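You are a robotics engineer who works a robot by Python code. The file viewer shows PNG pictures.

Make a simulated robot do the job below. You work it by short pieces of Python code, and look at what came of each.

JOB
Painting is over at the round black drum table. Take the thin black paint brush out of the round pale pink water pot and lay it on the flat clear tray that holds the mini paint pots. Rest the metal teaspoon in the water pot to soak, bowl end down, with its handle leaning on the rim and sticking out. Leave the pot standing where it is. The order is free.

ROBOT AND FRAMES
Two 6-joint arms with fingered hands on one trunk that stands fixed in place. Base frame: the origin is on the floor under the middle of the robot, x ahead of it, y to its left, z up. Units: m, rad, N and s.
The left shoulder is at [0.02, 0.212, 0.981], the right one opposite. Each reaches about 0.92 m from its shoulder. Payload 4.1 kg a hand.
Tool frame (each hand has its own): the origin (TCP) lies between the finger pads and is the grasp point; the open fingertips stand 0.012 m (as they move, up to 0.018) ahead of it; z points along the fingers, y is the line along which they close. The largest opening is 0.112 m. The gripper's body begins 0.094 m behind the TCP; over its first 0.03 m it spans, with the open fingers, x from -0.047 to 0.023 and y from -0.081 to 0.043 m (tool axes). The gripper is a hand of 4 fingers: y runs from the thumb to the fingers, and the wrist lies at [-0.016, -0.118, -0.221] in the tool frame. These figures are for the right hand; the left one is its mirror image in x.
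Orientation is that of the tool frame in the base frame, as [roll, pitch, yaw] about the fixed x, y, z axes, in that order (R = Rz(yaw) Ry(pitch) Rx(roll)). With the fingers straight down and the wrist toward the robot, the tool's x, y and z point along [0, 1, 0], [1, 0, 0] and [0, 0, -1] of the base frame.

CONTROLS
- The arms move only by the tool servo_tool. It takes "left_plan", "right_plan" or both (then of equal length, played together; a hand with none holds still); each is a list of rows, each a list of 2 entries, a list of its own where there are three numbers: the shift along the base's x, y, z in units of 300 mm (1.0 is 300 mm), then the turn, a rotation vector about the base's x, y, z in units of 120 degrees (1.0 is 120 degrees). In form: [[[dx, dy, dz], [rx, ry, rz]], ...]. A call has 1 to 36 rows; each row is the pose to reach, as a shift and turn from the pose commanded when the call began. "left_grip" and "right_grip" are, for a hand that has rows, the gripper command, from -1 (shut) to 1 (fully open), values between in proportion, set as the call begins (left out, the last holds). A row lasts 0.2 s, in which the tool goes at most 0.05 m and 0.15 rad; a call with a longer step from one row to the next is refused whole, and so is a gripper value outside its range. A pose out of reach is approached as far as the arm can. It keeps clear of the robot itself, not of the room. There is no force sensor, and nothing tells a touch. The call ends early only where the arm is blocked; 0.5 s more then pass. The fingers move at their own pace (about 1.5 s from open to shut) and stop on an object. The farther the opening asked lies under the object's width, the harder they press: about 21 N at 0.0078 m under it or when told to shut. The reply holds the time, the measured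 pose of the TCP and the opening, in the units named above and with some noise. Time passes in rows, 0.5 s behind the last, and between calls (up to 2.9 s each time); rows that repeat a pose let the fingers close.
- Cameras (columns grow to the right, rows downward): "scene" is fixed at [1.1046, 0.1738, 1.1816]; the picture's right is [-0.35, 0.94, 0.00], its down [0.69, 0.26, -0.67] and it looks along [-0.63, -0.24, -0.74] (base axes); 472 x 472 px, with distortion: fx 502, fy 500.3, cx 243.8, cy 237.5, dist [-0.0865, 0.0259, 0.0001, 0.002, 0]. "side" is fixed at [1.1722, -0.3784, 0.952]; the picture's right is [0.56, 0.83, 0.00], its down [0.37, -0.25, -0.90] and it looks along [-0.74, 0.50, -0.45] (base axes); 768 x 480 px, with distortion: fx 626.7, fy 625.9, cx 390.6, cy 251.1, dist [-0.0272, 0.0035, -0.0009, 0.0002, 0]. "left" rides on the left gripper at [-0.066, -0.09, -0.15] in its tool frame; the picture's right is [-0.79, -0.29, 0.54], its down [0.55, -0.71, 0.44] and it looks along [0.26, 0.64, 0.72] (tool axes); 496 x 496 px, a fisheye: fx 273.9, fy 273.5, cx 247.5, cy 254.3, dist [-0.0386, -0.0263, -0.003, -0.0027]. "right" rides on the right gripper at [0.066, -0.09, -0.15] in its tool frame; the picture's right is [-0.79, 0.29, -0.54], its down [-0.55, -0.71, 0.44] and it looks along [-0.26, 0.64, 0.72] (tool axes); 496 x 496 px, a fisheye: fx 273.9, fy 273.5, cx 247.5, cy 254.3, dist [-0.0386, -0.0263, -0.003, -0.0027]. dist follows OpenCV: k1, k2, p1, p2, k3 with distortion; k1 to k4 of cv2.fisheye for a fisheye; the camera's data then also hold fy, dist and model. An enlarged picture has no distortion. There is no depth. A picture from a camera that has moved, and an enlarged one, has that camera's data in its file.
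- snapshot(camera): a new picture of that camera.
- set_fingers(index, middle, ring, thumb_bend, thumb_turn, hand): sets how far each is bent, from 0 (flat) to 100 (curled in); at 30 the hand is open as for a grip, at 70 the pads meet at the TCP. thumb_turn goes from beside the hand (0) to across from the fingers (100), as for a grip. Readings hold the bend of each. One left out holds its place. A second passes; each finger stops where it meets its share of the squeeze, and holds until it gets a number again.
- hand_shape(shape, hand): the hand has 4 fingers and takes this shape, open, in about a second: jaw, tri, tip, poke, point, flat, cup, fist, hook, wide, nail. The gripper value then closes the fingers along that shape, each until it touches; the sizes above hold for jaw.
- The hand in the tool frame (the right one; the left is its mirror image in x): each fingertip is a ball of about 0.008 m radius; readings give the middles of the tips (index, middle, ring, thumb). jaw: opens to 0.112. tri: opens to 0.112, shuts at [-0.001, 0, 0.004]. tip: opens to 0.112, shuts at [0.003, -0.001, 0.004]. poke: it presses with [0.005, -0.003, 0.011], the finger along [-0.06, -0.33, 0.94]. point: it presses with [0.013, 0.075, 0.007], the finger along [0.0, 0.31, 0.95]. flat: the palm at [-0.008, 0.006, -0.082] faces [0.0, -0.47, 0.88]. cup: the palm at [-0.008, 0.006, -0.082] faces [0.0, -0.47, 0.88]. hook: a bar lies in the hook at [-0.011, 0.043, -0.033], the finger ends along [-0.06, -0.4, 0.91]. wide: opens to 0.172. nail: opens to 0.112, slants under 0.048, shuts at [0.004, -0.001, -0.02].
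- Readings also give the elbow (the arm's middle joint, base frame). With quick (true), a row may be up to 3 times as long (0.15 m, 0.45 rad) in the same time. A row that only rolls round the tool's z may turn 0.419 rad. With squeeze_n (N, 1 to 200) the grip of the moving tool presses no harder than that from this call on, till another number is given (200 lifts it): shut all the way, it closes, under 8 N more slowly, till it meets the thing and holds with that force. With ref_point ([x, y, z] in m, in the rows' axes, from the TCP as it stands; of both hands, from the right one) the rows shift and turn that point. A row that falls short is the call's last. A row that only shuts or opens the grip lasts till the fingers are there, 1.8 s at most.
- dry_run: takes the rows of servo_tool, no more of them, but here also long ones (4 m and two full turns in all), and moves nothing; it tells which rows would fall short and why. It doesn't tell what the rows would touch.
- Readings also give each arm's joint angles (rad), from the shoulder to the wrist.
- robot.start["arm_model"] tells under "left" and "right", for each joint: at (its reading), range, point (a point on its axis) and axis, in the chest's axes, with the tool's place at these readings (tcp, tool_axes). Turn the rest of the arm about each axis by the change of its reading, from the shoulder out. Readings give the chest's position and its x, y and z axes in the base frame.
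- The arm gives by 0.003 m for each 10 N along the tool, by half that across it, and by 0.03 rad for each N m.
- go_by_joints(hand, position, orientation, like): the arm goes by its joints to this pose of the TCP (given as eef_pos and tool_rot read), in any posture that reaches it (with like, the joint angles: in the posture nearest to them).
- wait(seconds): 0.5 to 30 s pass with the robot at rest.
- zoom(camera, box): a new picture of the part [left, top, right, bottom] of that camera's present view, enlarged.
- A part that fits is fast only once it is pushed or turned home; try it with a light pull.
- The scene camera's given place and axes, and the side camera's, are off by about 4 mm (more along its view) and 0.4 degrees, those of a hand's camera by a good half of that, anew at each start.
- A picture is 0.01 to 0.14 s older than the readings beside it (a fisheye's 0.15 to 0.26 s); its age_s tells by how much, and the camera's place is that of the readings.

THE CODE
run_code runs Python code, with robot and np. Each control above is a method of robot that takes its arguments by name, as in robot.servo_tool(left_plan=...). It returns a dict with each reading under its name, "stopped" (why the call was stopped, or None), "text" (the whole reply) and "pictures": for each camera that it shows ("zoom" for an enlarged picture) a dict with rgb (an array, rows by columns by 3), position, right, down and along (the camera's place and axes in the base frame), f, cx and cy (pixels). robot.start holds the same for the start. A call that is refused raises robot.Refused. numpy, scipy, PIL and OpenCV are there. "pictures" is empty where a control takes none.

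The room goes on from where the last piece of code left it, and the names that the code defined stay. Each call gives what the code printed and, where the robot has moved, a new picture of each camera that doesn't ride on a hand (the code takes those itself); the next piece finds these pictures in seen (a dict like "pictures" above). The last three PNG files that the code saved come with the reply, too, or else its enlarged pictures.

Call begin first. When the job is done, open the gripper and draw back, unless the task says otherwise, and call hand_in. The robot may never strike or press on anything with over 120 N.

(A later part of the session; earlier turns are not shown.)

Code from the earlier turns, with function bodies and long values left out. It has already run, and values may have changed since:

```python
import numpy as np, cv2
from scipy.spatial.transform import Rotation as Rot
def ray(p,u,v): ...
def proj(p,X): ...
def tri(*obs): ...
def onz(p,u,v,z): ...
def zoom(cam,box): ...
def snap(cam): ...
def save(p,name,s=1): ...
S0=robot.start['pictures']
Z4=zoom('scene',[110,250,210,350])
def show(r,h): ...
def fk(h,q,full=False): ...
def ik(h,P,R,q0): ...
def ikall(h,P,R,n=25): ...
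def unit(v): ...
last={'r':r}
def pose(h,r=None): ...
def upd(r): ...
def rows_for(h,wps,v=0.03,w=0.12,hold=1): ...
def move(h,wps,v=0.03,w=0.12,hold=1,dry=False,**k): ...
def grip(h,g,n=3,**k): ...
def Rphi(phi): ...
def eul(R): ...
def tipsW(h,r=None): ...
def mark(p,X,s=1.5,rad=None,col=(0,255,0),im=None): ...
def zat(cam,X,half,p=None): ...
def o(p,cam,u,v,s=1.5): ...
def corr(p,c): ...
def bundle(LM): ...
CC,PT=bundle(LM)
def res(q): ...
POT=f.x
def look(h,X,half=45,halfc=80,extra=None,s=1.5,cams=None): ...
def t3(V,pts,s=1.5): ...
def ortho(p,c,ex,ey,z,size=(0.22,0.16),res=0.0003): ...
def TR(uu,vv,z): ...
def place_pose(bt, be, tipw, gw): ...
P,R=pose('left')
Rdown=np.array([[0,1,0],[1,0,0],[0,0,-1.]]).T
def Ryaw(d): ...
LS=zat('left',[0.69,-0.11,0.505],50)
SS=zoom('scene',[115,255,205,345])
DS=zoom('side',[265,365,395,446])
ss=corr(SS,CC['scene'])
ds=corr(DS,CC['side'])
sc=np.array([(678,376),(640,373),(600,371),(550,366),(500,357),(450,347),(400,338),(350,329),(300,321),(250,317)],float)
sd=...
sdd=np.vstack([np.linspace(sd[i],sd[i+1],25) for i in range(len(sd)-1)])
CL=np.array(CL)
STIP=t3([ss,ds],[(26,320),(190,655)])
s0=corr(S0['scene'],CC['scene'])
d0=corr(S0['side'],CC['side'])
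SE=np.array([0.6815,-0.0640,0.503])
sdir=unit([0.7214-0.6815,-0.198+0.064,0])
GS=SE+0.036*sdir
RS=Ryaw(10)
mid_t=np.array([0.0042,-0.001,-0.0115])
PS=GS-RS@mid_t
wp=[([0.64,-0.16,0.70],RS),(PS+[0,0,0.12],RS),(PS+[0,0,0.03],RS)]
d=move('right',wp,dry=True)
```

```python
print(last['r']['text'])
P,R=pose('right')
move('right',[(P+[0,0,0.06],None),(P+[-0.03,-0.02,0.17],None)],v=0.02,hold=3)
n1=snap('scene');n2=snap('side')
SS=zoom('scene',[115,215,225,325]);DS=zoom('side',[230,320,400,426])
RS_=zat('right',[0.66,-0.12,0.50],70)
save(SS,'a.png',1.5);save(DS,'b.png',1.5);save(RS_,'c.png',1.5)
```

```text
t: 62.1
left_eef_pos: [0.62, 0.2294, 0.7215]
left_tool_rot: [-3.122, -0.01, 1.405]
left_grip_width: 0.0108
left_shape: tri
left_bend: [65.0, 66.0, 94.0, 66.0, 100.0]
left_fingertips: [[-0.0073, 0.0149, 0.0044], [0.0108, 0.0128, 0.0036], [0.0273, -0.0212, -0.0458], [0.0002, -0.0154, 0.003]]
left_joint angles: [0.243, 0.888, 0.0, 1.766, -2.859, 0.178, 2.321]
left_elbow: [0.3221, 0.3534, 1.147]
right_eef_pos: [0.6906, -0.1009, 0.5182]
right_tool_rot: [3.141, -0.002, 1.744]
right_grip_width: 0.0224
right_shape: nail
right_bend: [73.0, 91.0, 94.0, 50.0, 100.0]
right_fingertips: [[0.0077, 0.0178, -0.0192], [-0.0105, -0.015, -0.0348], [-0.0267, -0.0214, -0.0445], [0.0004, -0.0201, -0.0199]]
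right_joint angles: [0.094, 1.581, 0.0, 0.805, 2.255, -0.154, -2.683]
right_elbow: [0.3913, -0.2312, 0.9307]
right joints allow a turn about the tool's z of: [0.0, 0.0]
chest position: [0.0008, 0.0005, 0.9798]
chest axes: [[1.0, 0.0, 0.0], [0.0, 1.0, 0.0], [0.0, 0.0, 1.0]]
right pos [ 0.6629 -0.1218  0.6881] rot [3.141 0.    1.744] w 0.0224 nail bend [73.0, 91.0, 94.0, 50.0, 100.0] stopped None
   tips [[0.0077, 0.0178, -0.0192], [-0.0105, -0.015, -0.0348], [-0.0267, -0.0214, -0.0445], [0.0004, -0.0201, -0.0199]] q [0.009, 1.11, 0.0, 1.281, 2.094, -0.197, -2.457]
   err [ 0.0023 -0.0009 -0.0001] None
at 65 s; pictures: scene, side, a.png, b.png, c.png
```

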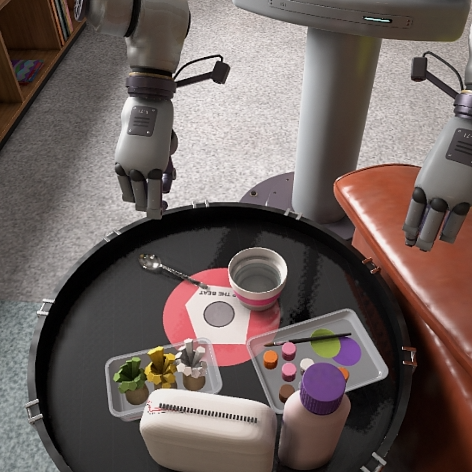

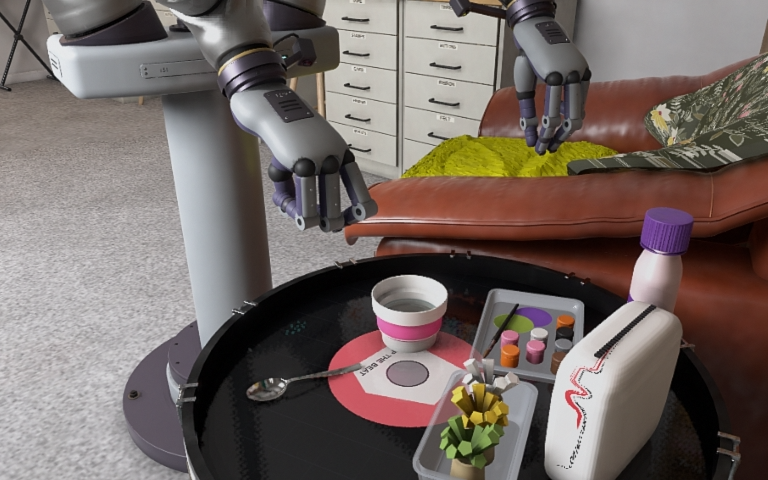

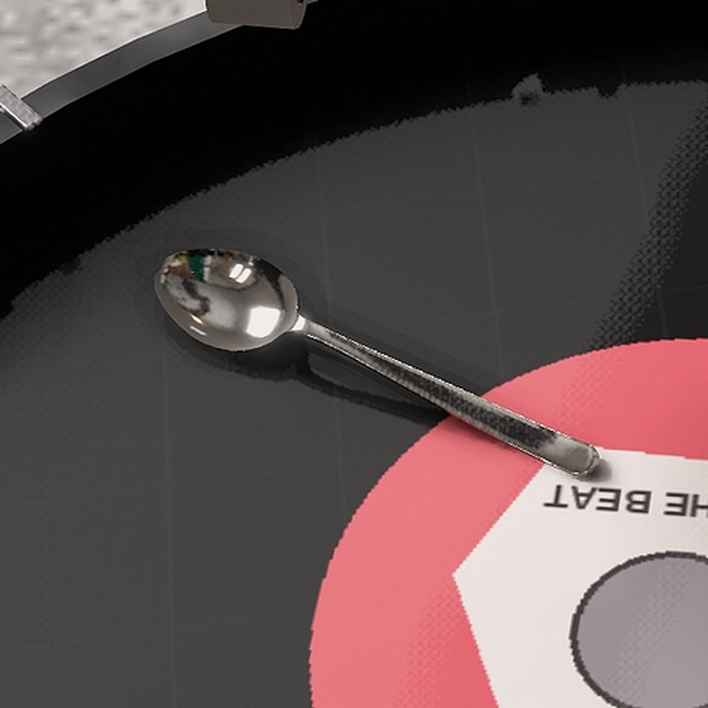

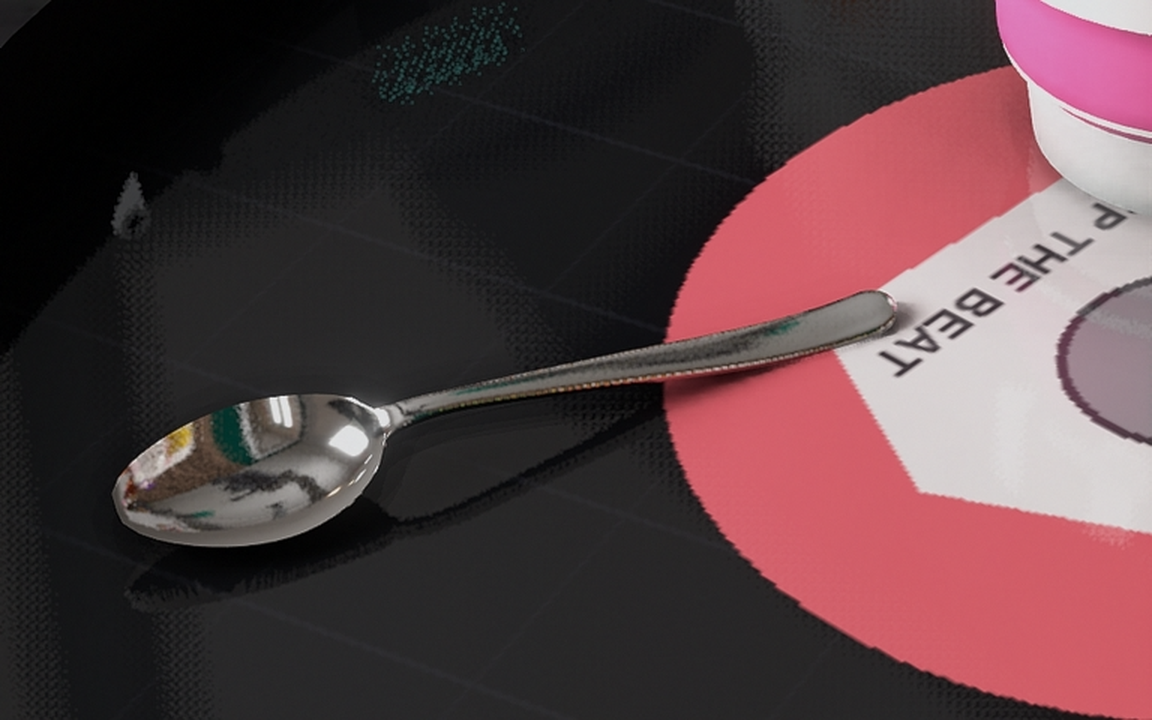

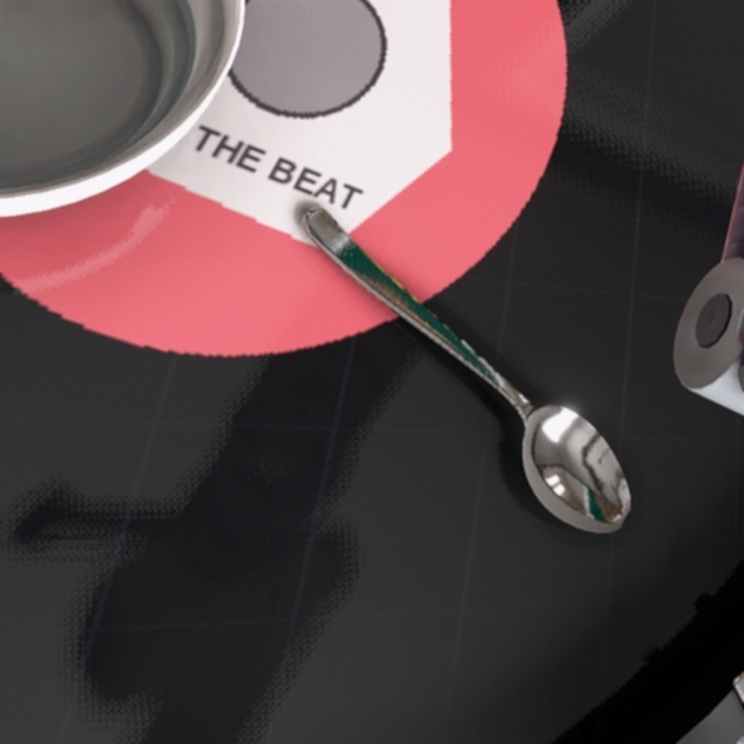

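```python
V=[corr(SS,CC['scene']),corr(DS,CC['side']),corr(RS_,CC['right'])]
SE,e=t3(V,[(597,464),(893,305),(311,209)]);print('end',SE,e)
SN,e=t3(V,[(303,324),(390,417),(526,408)]);print('neck',SN,e)
ST,e=t3(V,[(157,272),(117,503),(624,524)]);print('tip',ST,e)
print('hex',t3(V,[(453,574),(920,491),(451,151)]), onz(corr(Z4,CC['scene']),534/1.5,380/1.5,0.4997))
sdir=unit([*(SN-SE)[:2],0]);print(sdir,np.degrees(np.arctan2(sdir[0],-sdir[1])),np.linalg.norm(ST-SE))
th=np.linspace(0,2*np.pi,24,endpoint=False);RIM=np.c_[POT[0]+POT[3]*np.cos(th),POT[1]+POT[3]*np.sin(th),np.full(24,POT[2])]
p=corr(zoom('side',[340,250,480,370]),CC['side']);save(mark(p,RIM),'a.png')
dif=np.abs(n1['rgb'].astype(int)-S0['scene']['rgb'].astype(int)).max(2).astype(np.uint8)
save(np.clip(dif.astype(int)*3,0,255).astype(np.uint8),'b.png',1.5)
```

```text
end [ 0.6485 -0.0668  0.5018] [0.0005, 0.0004, 0.0004]
neck [ 0.6389 -0.1577  0.5103] [0.0006, 0.0005, 0.0011]
tip [ 0.6323 -0.2049  0.5074] [0.0025, 0.0015, 0.0017]
hex (array([ 0.6913, -0.0883,  0.4985]), [0.0011, 0.0008, 0.0008]) [ 0.6918 -0.0889  0.4997]
[-0.1049 -0.9945  0.    ] -6.020364827334684 0.1391603726490693
at 65 s; pictures: a.png, b.png
```

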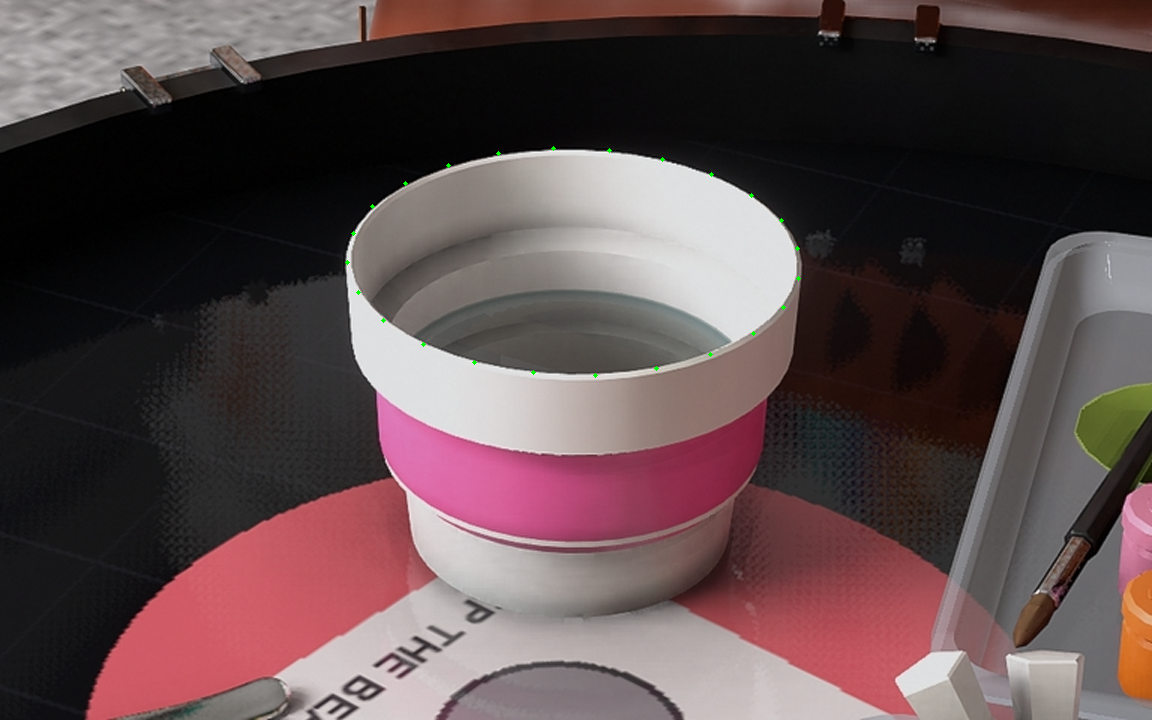

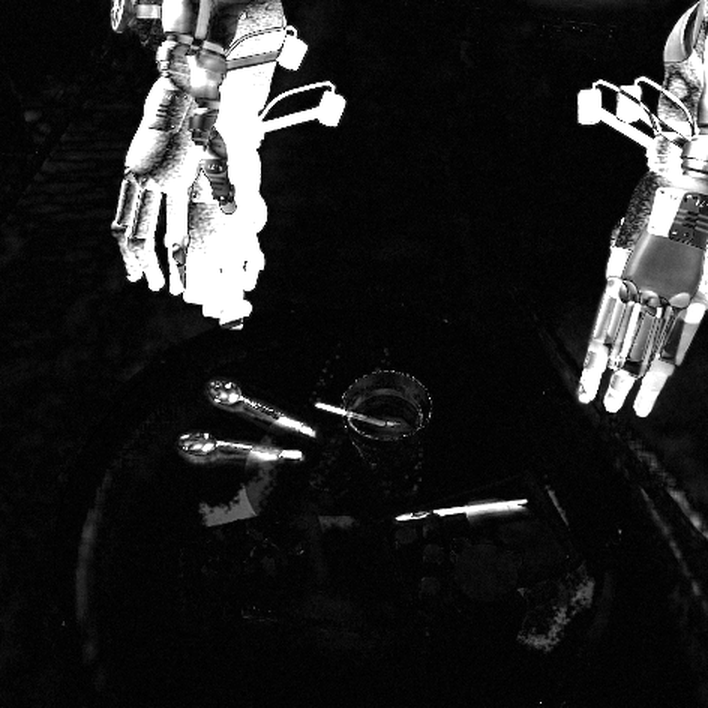

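```python
GS=SE+0.036*sdir;GS[2]=0.4997
RS=Ryaw(-12);PS=GS-RS@mid_t;print(GS,PS)
qr=np.array(last['r']['right_joint angles'])
for dz in (0.2,0.12,0.06,0.0):
    qr,e=ik('right',PS+[0,0,dz],RS,qr);print(dz,qr,e)
d=move('right',[(PS+[0,0,0.16],RS),(PS+[0,0,0.08],RS),(PS,RS)],dry=True)
move('right',[(PS+[0,0,0.16],RS),(PS+[0,0,0.08],RS)],v=0.02,w=0.08,hold=3)
V=look('right',GS+[0,0,0.04],half=60,halfc=90,extra=[GS+[0,0,0.0035],SE,SN,ST])
Vr1=V;r1=last['r']
```

```text
[ 0.6447 -0.1026  0.4997] [ 0.6448 -0.1069  0.4882]
0.2 [-0.1483  1.1255  0.      1.3211  1.676  -0.4969 -1.616 ] 1.1943947361378322e-09
0.12 [-0.1175  1.2984  0.      1.233   1.4917 -0.477  -1.4352] 3.800134769781765e-15
0.06 [-0.0883  1.4393  0.      1.1243  1.4006 -0.4648 -1.3602] 1.535985156637445e-15
0.0 [-0.0513  1.5924  0.      0.9666  1.3712 -0.444  -1.3619] 5.190464889642511e-13
every row is in reach
right fingertips at the last pose, as now bent (base frame): [[0.663, -0.102, 0.507], [0.627, -0.114, 0.523], [0.618, -0.128, 0.533], [0.625, -0.101, 0.508]]
right pos [ 0.644  -0.1052  0.5691] rot [-3.142 -0.003  1.363] w 0.0224 nail bend [73.0, 91.0, 94.0, 50.0, 100.0] stopped None
   tips [[0.0077, 0.0178, -0.0192], [-0.0105, -0.015, -0.0348], [-0.0267, -0.0214, -0.0445], [0.0004, -0.0201, -0.0199]] q [-0.101, 1.393, 0.0, 1.166, 1.421, -0.468, -1.37]
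   err [-0.0008  0.0017  0.0009] [ 0.0029 -0.001   0.0016]
at 68 s; pictures: scene, side, a.png, b.png, c.png
```

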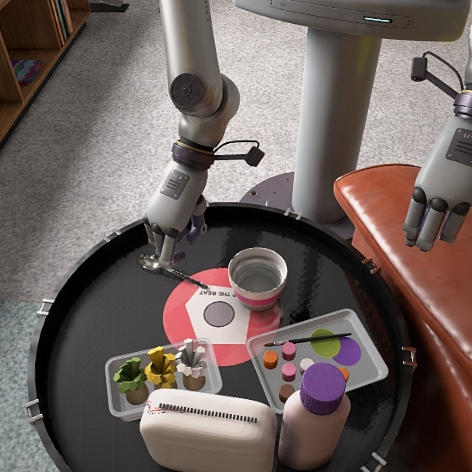

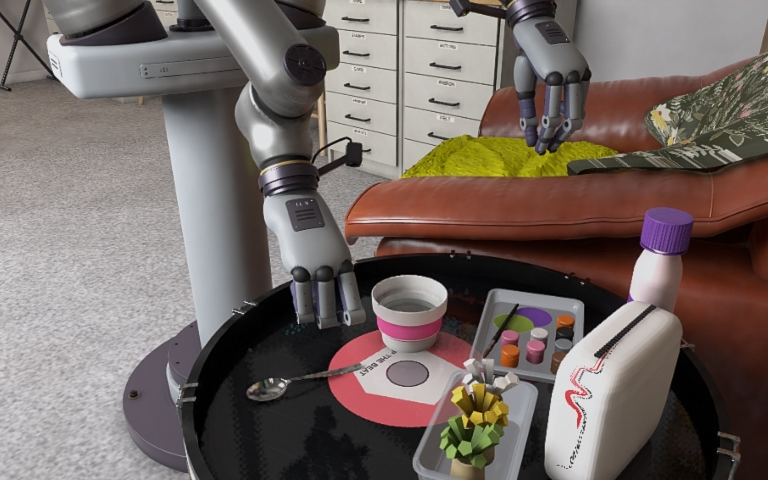

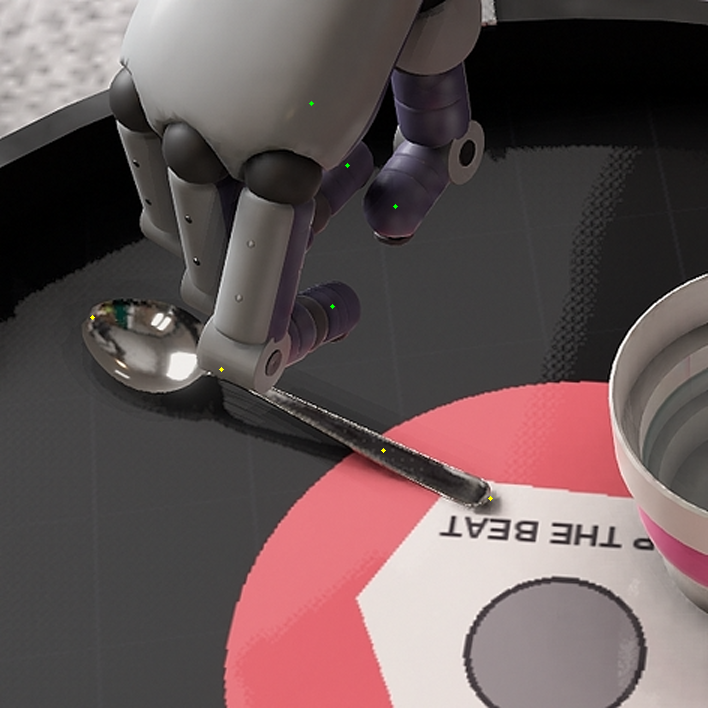

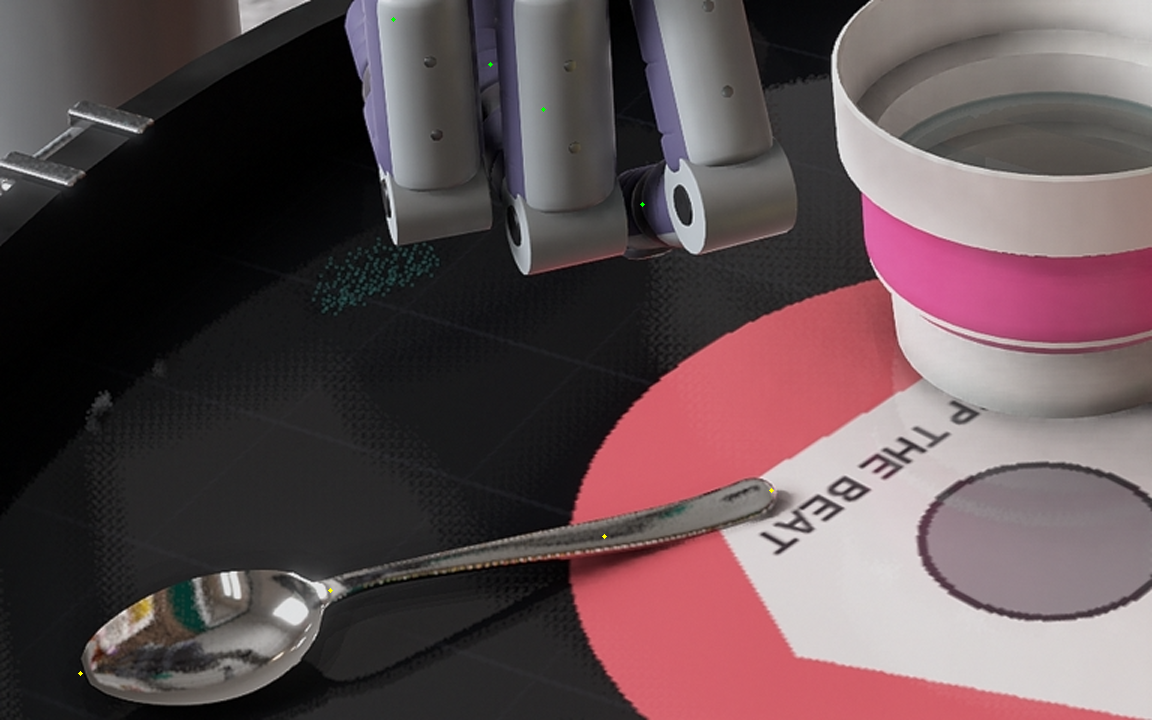

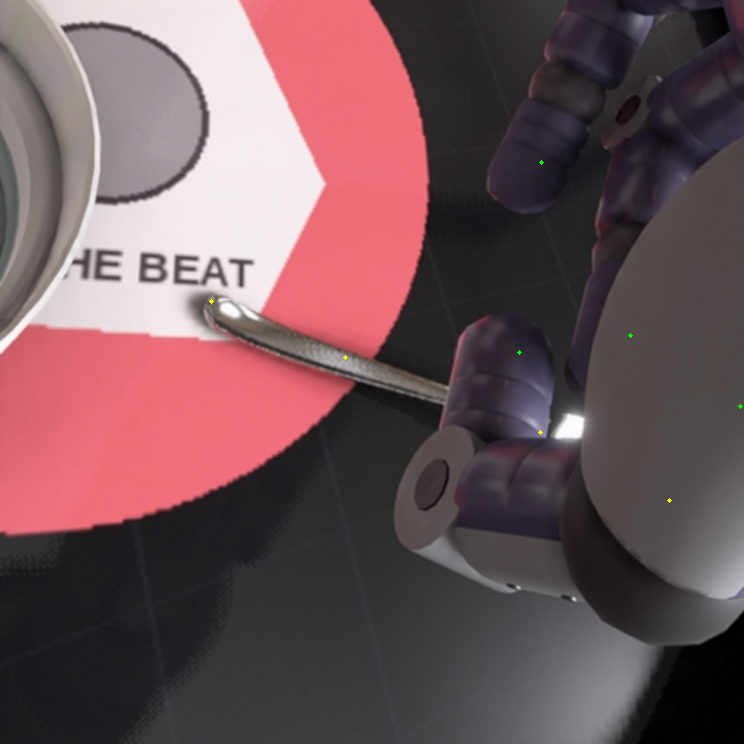

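```python
move('right',[(PS+[0,0,0.03],RS)],v=0.012,hold=2)
Vr2=[corr(zat('scene',GS,45,S0['scene']),CC['scene'])]
move('right',[(PS+[0,0,0.006],RS)],v=0.006,hold=3)
V=look('right',GS+[0,0,0.008],half=40,halfc=55,extra=[GS+[0,0,0.0035],SE,SN,ST])
print(tipsW('right'))
```

```text
right pos [ 0.6458 -0.1084  0.5169] rot [-3.142 -0.003  1.363] w 0.0224 nail bend [73.0, 91.0, 94.0, 50.0, 100.0] stopped None
   tips [[0.0077, 0.0178, -0.0192], [-0.0105, -0.015, -0.0348], [-0.0267, -0.0214, -0.0445], [0.0004, -0.0201, -0.0199]] q [-0.066, 1.518, 0.0, 1.044, 1.379, -0.45, -1.354]
   err [ 0.001  -0.0015 -0.0013] [ 0.0029 -0.001   0.0016]
right pos [ 0.6443 -0.1085  0.4954] rot [-3.139  0.009  1.363] w 0.0224 nail bend [73.0, 91.0, 94.0, 50.0, 100.0] stopped None
   tips [[0.0077, 0.0178, -0.0192], [-0.0105, -0.015, -0.0348], [-0.0267, -0.0214, -0.0445], [0.0004, -0.0201, -0.0199]] q [-0.056, 1.578, 0.0, 0.979, 1.393, -0.452, -1.386]
   err [-0.0005 -0.0016  0.0012] [-0.0083  0.0044  0.0016]
[[ 0.6634 -0.1045  0.5145]
 [ 0.6276 -0.1154  0.5303]
 [ 0.618  -0.1298  0.5402]
 [ 0.6248 -0.1038  0.5153]]
at 71 s; pictures: scene, side, a.png, b.png, c.png
```

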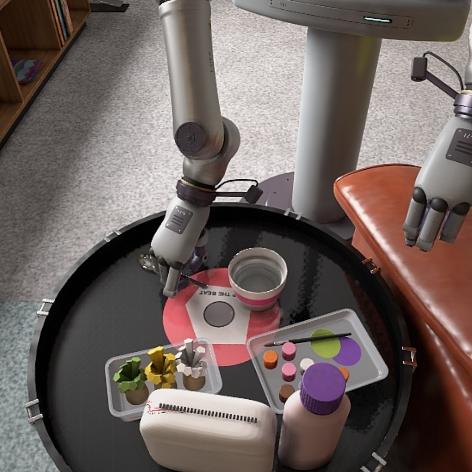

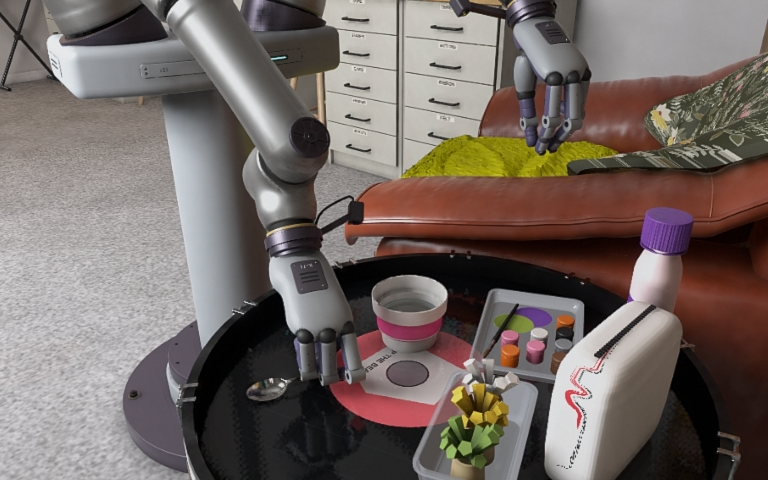

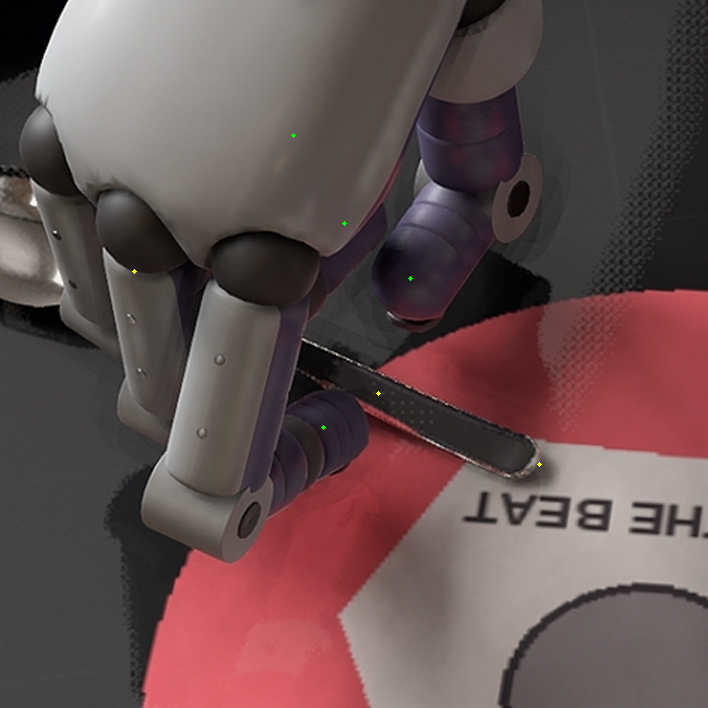

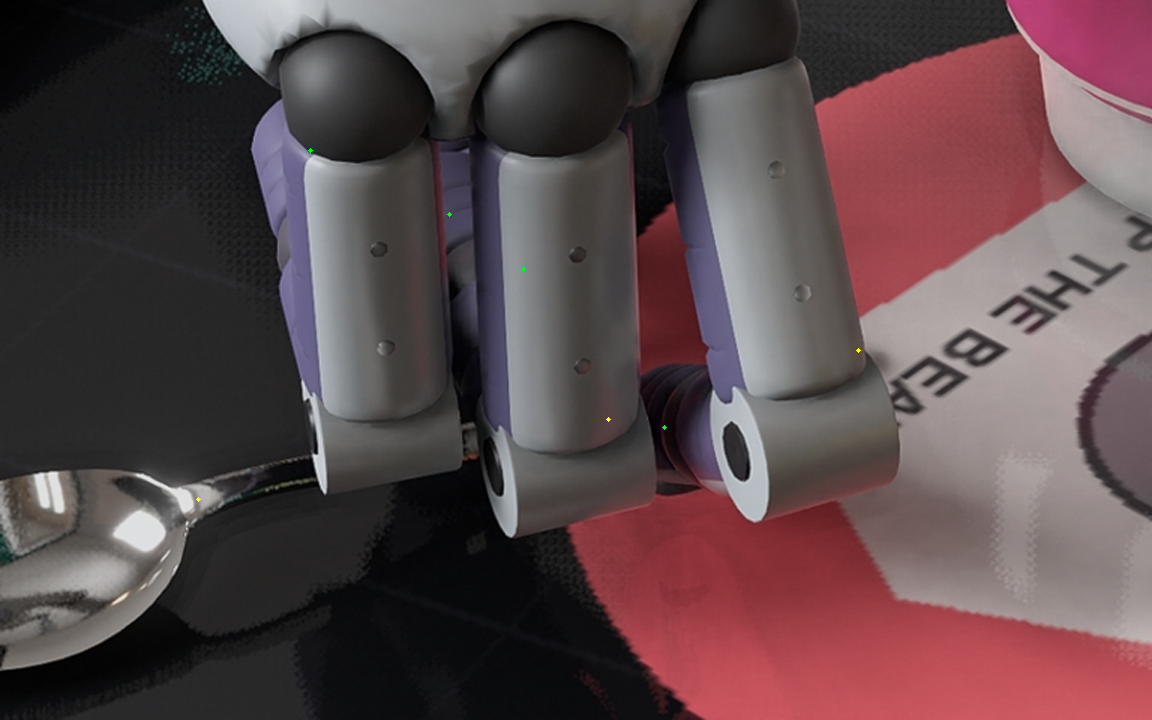

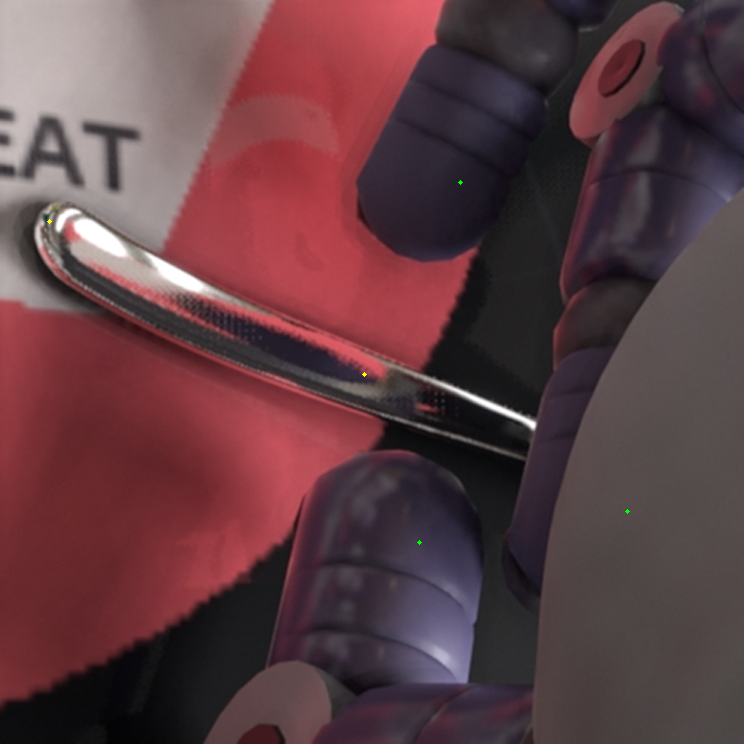

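```python
def rel(h,d,n=1,hold=2,**k):
    d=np.array(d,float)
    rows=[[(d*(i+1)/n/0.3).tolist(),[0,0,0]] for i in range(n)];rows+=[rows[-1]]*hold
    r=upd(robot.servo_tool(**{h+'_plan':rows},**k));show(r,h);return r
rel('right',[0.0004,0.001,-0.004],2);print(tipsW('right')[[0,3]])
rel('right',[0,0,-0.003],2);print(tipsW('right')[[0,3]])
Vpre=look('right',GS+[0,0,0.008],half=40,halfc=55)
grip('right',-1,8,squeeze_n=5);print(tipsW('right')[[0,3]])
V=look('right',GS+[0,0,0.008],half=40,halfc=55)
save(np.hstack([Vpre[0]['rgb'],V[0]['rgb']]),'a.png',1.5)
```

```text
right pos [ 0.645  -0.1052  0.4913] rot [-3.139  0.011  1.363] w 0.0224 nail bend [73.0, 91.0, 94.0, 50.0, 100.0] stopped None
   tips [[0.0077, 0.0178, -0.0192], [-0.0105, -0.015, -0.0348], [-0.0267, -0.0214, -0.0445], [0.0004, -0.0201, -0.0199]] q [-0.056, 1.593, 0.0, 0.956, 1.407, -0.452, -1.401]
[[ 0.6641 -0.1011  0.5104]
 [ 0.6255 -0.1005  0.5112]]
right pos [ 0.6463 -0.1055  0.4879] rot [-3.14   0.009  1.363] w 0.0222 nail bend [73.0, 91.0, 94.0, 50.0, 100.0] stopped None
   tips [[0.0071, 0.0174, -0.0204], [-0.0105, -0.015, -0.0348], [-0.0267, -0.0214, -0.0445], [0.0004, -0.0201, -0.0199]] q [-0.054, 1.6, 0.0, 0.948, 1.405, -0.45, -1.4]
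[[ 0.6649 -0.102   0.5082]
 [ 0.6268 -0.1008  0.5078]]
right pos [ 0.6452 -0.1057  0.4899] rot [-3.14   0.009  1.363] w 0.0008 nail bend [79.0, 100.0, 100.0, 100.0, 100.0] stopped None
   tips [[0.0065, 0.0049, -0.0201], [-0.0116, -0.0201, -0.0513], [-0.0286, -0.0233, -0.0613], [0.0016, -0.0101, -0.021]] q [-0.056, 1.597, 0.0, 0.951, 1.405, -0.45, -1.4]
[[ 0.6514 -0.1002  0.5099]
 [ 0.6357 -0.1019  0.5109]]
at 75 s; pictures: scene, side, b.png, c.png, a.png
```

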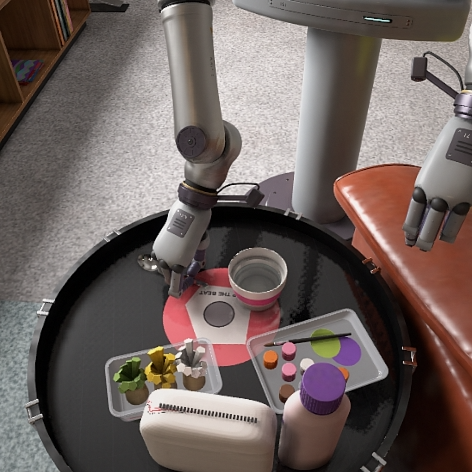

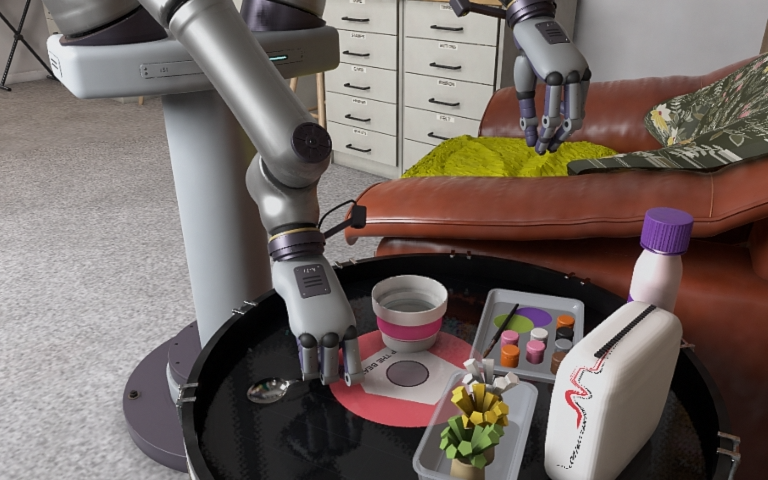

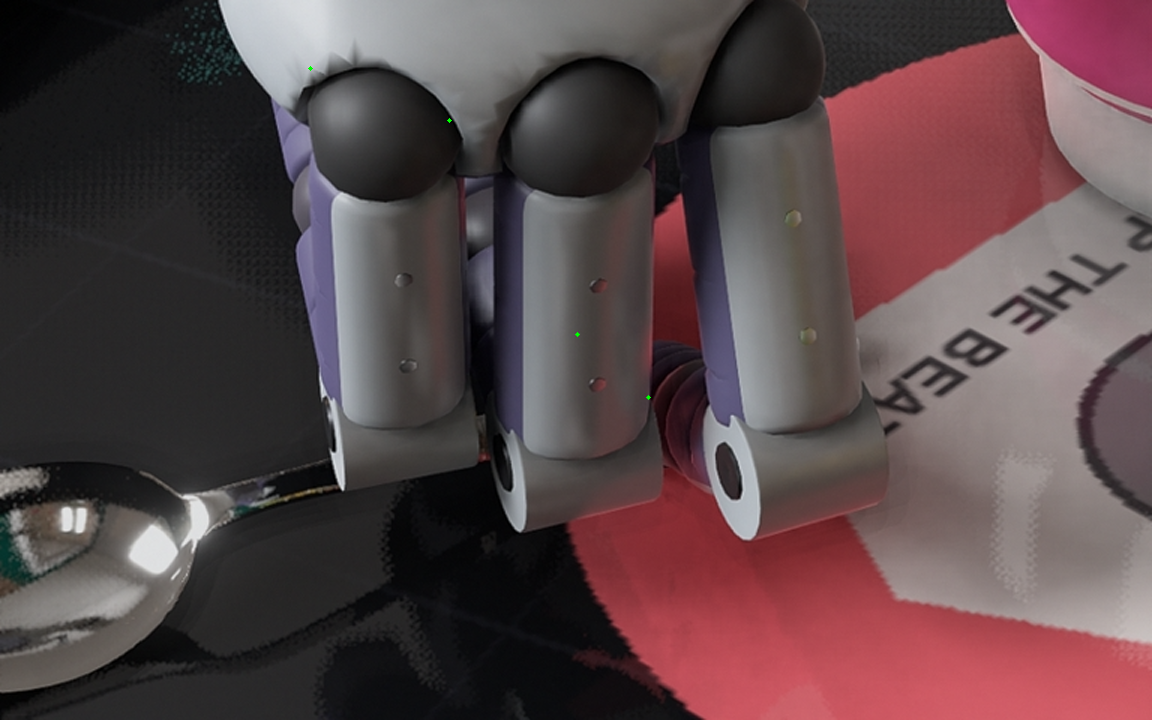

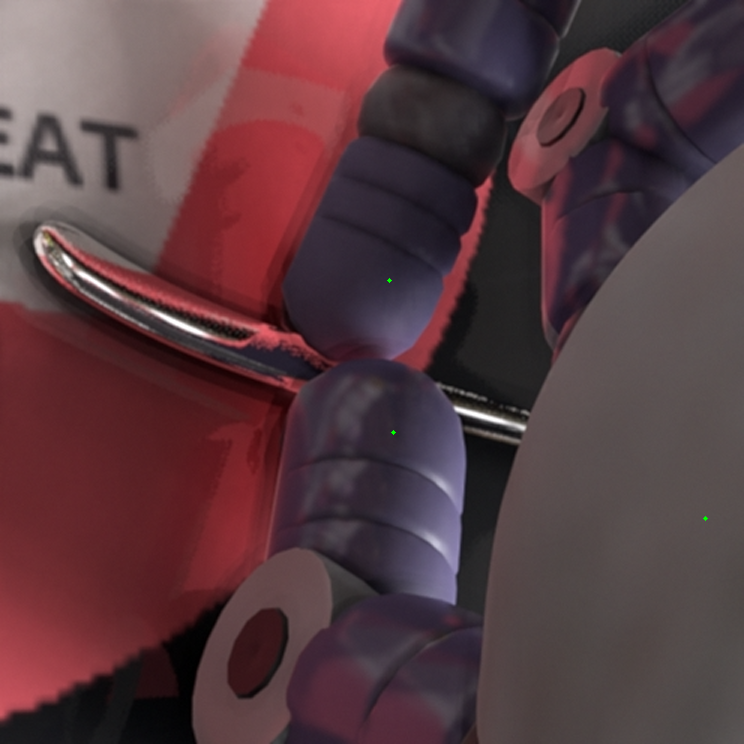

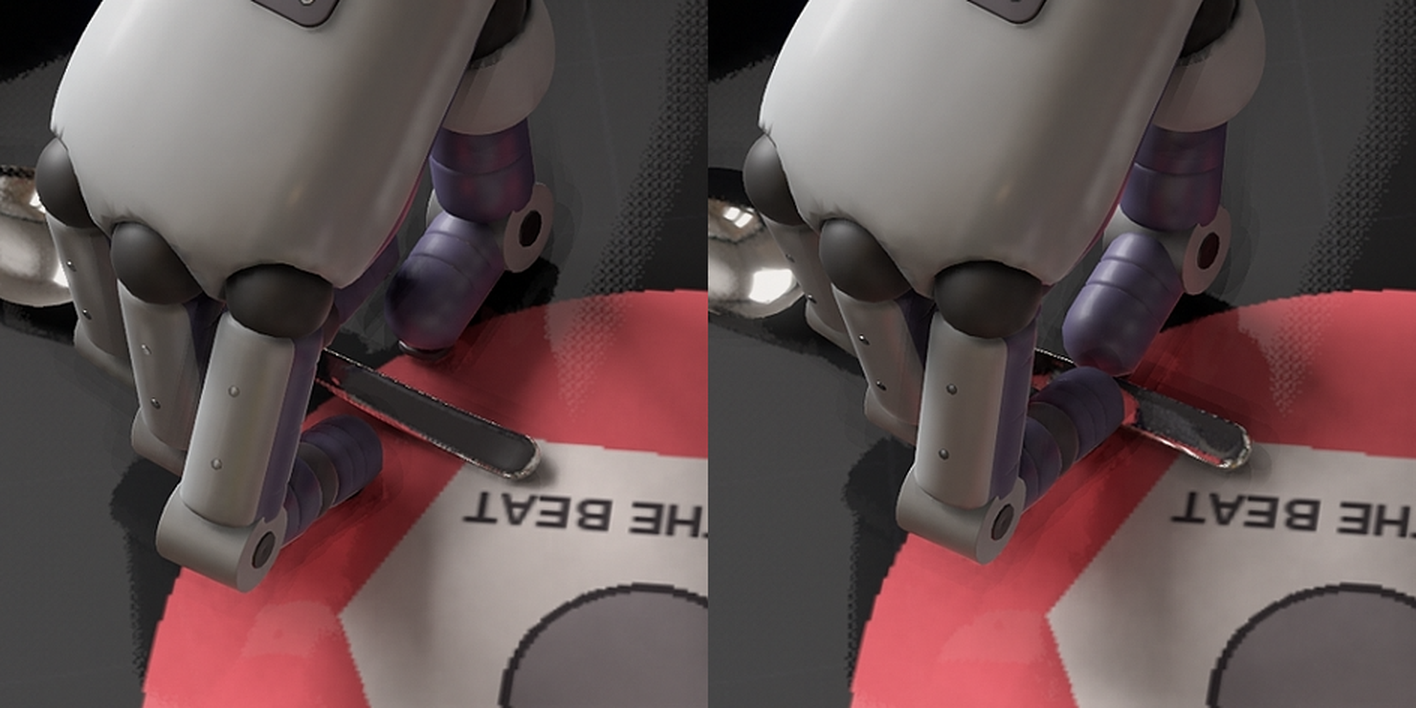

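```python
rel('right',[0,0,0.012],3,hold=3)
V=look('right',GS+[0,-0.035,0.012],half=55,halfc=65)
```

```text
right pos [ 0.6451 -0.1049  0.4997] rot [-3.139  0.009  1.363] w 0.0 nail bend [78.0, 100.0, 100.0, 100.0, 100.0] stopped None
   tips [[0.0074, 0.0055, -0.0198], [-0.0107, -0.0209, -0.0517], [-0.0286, -0.0233, -0.0613], [0.0016, -0.0101, -0.021]] q [-0.061, 1.571, 0.0, 0.983, 1.405, -0.456, -1.393]
at 76 s; pictures: scene, side, a.png, b.png, c.png
```

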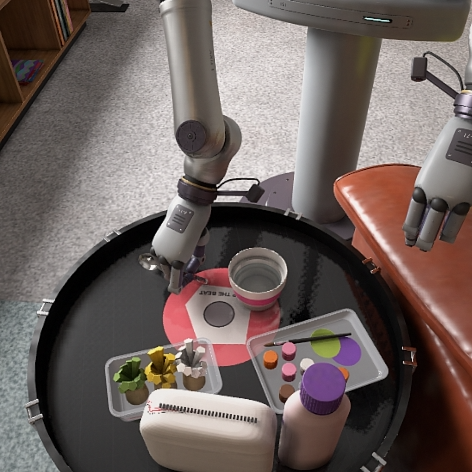

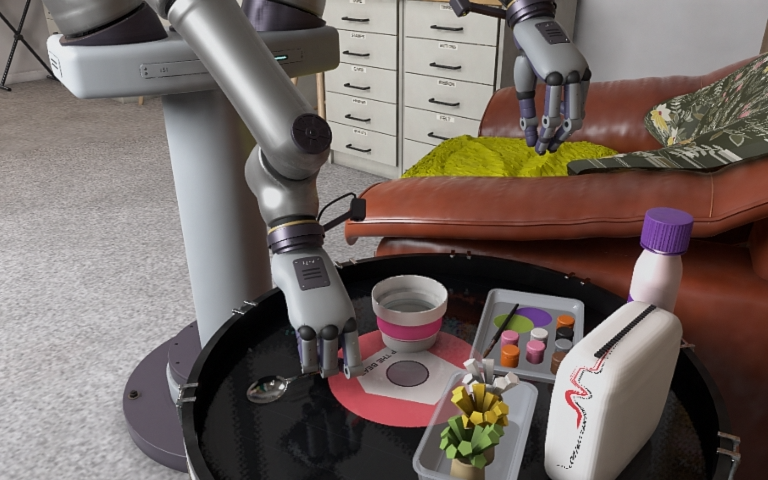

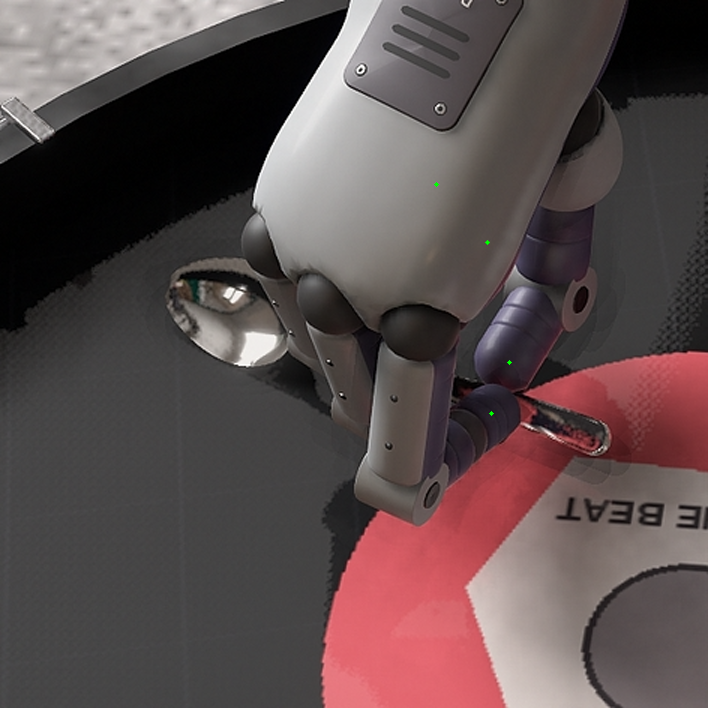

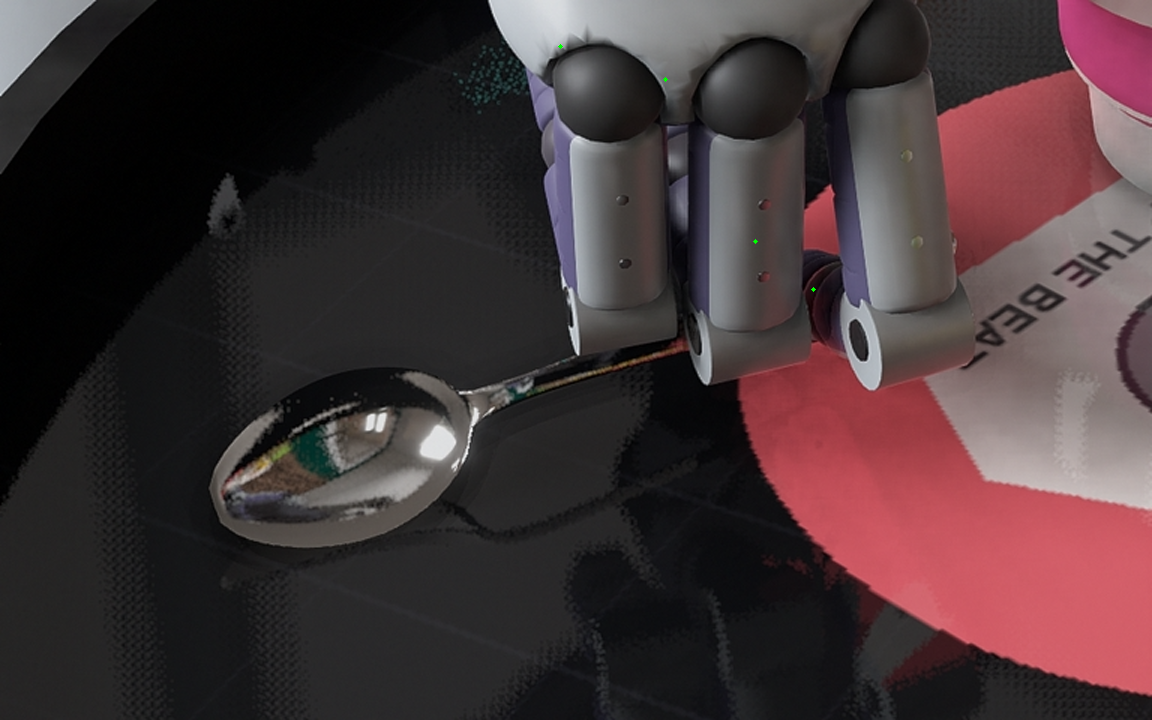

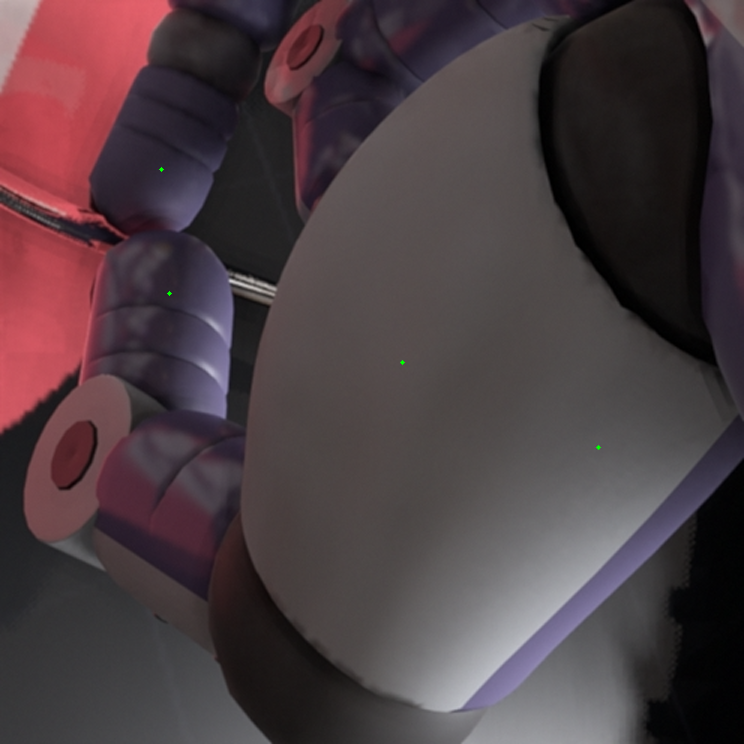

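```python
ims=[]
for i in range(2):
    rel('right',[0,0,0.007],2,hold=2)
    ims.append(zoom('side',[230,310,390,410])['rgb'])
V=look('right',GS+[0,-0.0,0.025],half=55,halfc=55)
save(np.vstack(ims),'b.png')
```

```text
right pos [ 0.6456 -0.1047  0.507 ] rot [-3.14   0.009  1.363] w 0.0 nail bend [78.0, 100.0, 100.0, 100.0, 100.0] stopped None
   tips [[0.0074, 0.0055, -0.0198], [-0.0107, -0.0209, -0.0517], [-0.0286, -0.0233, -0.0613], [0.0016, -0.0101, -0.021]] q [-0.066, 1.55, 0.0, 1.004, 1.407, -0.459, -1.389]
right pos [ 0.6438 -0.1061  0.5131] rot [-3.139  0.009  1.363] w 0.0 nail bend [78.0, 100.0, 100.0, 100.0, 100.0] stopped None
   tips [[0.0074, 0.0055, -0.0198], [-0.0107, -0.0209, -0.0517], [-0.0286, -0.0233, -0.0613], [0.0016, -0.0101, -0.021]] q [-0.072, 1.532, 0.0, 1.028, 1.4, -0.461, -1.379]
at 78 s; pictures: scene, side, a.png, c.png, b.png
```

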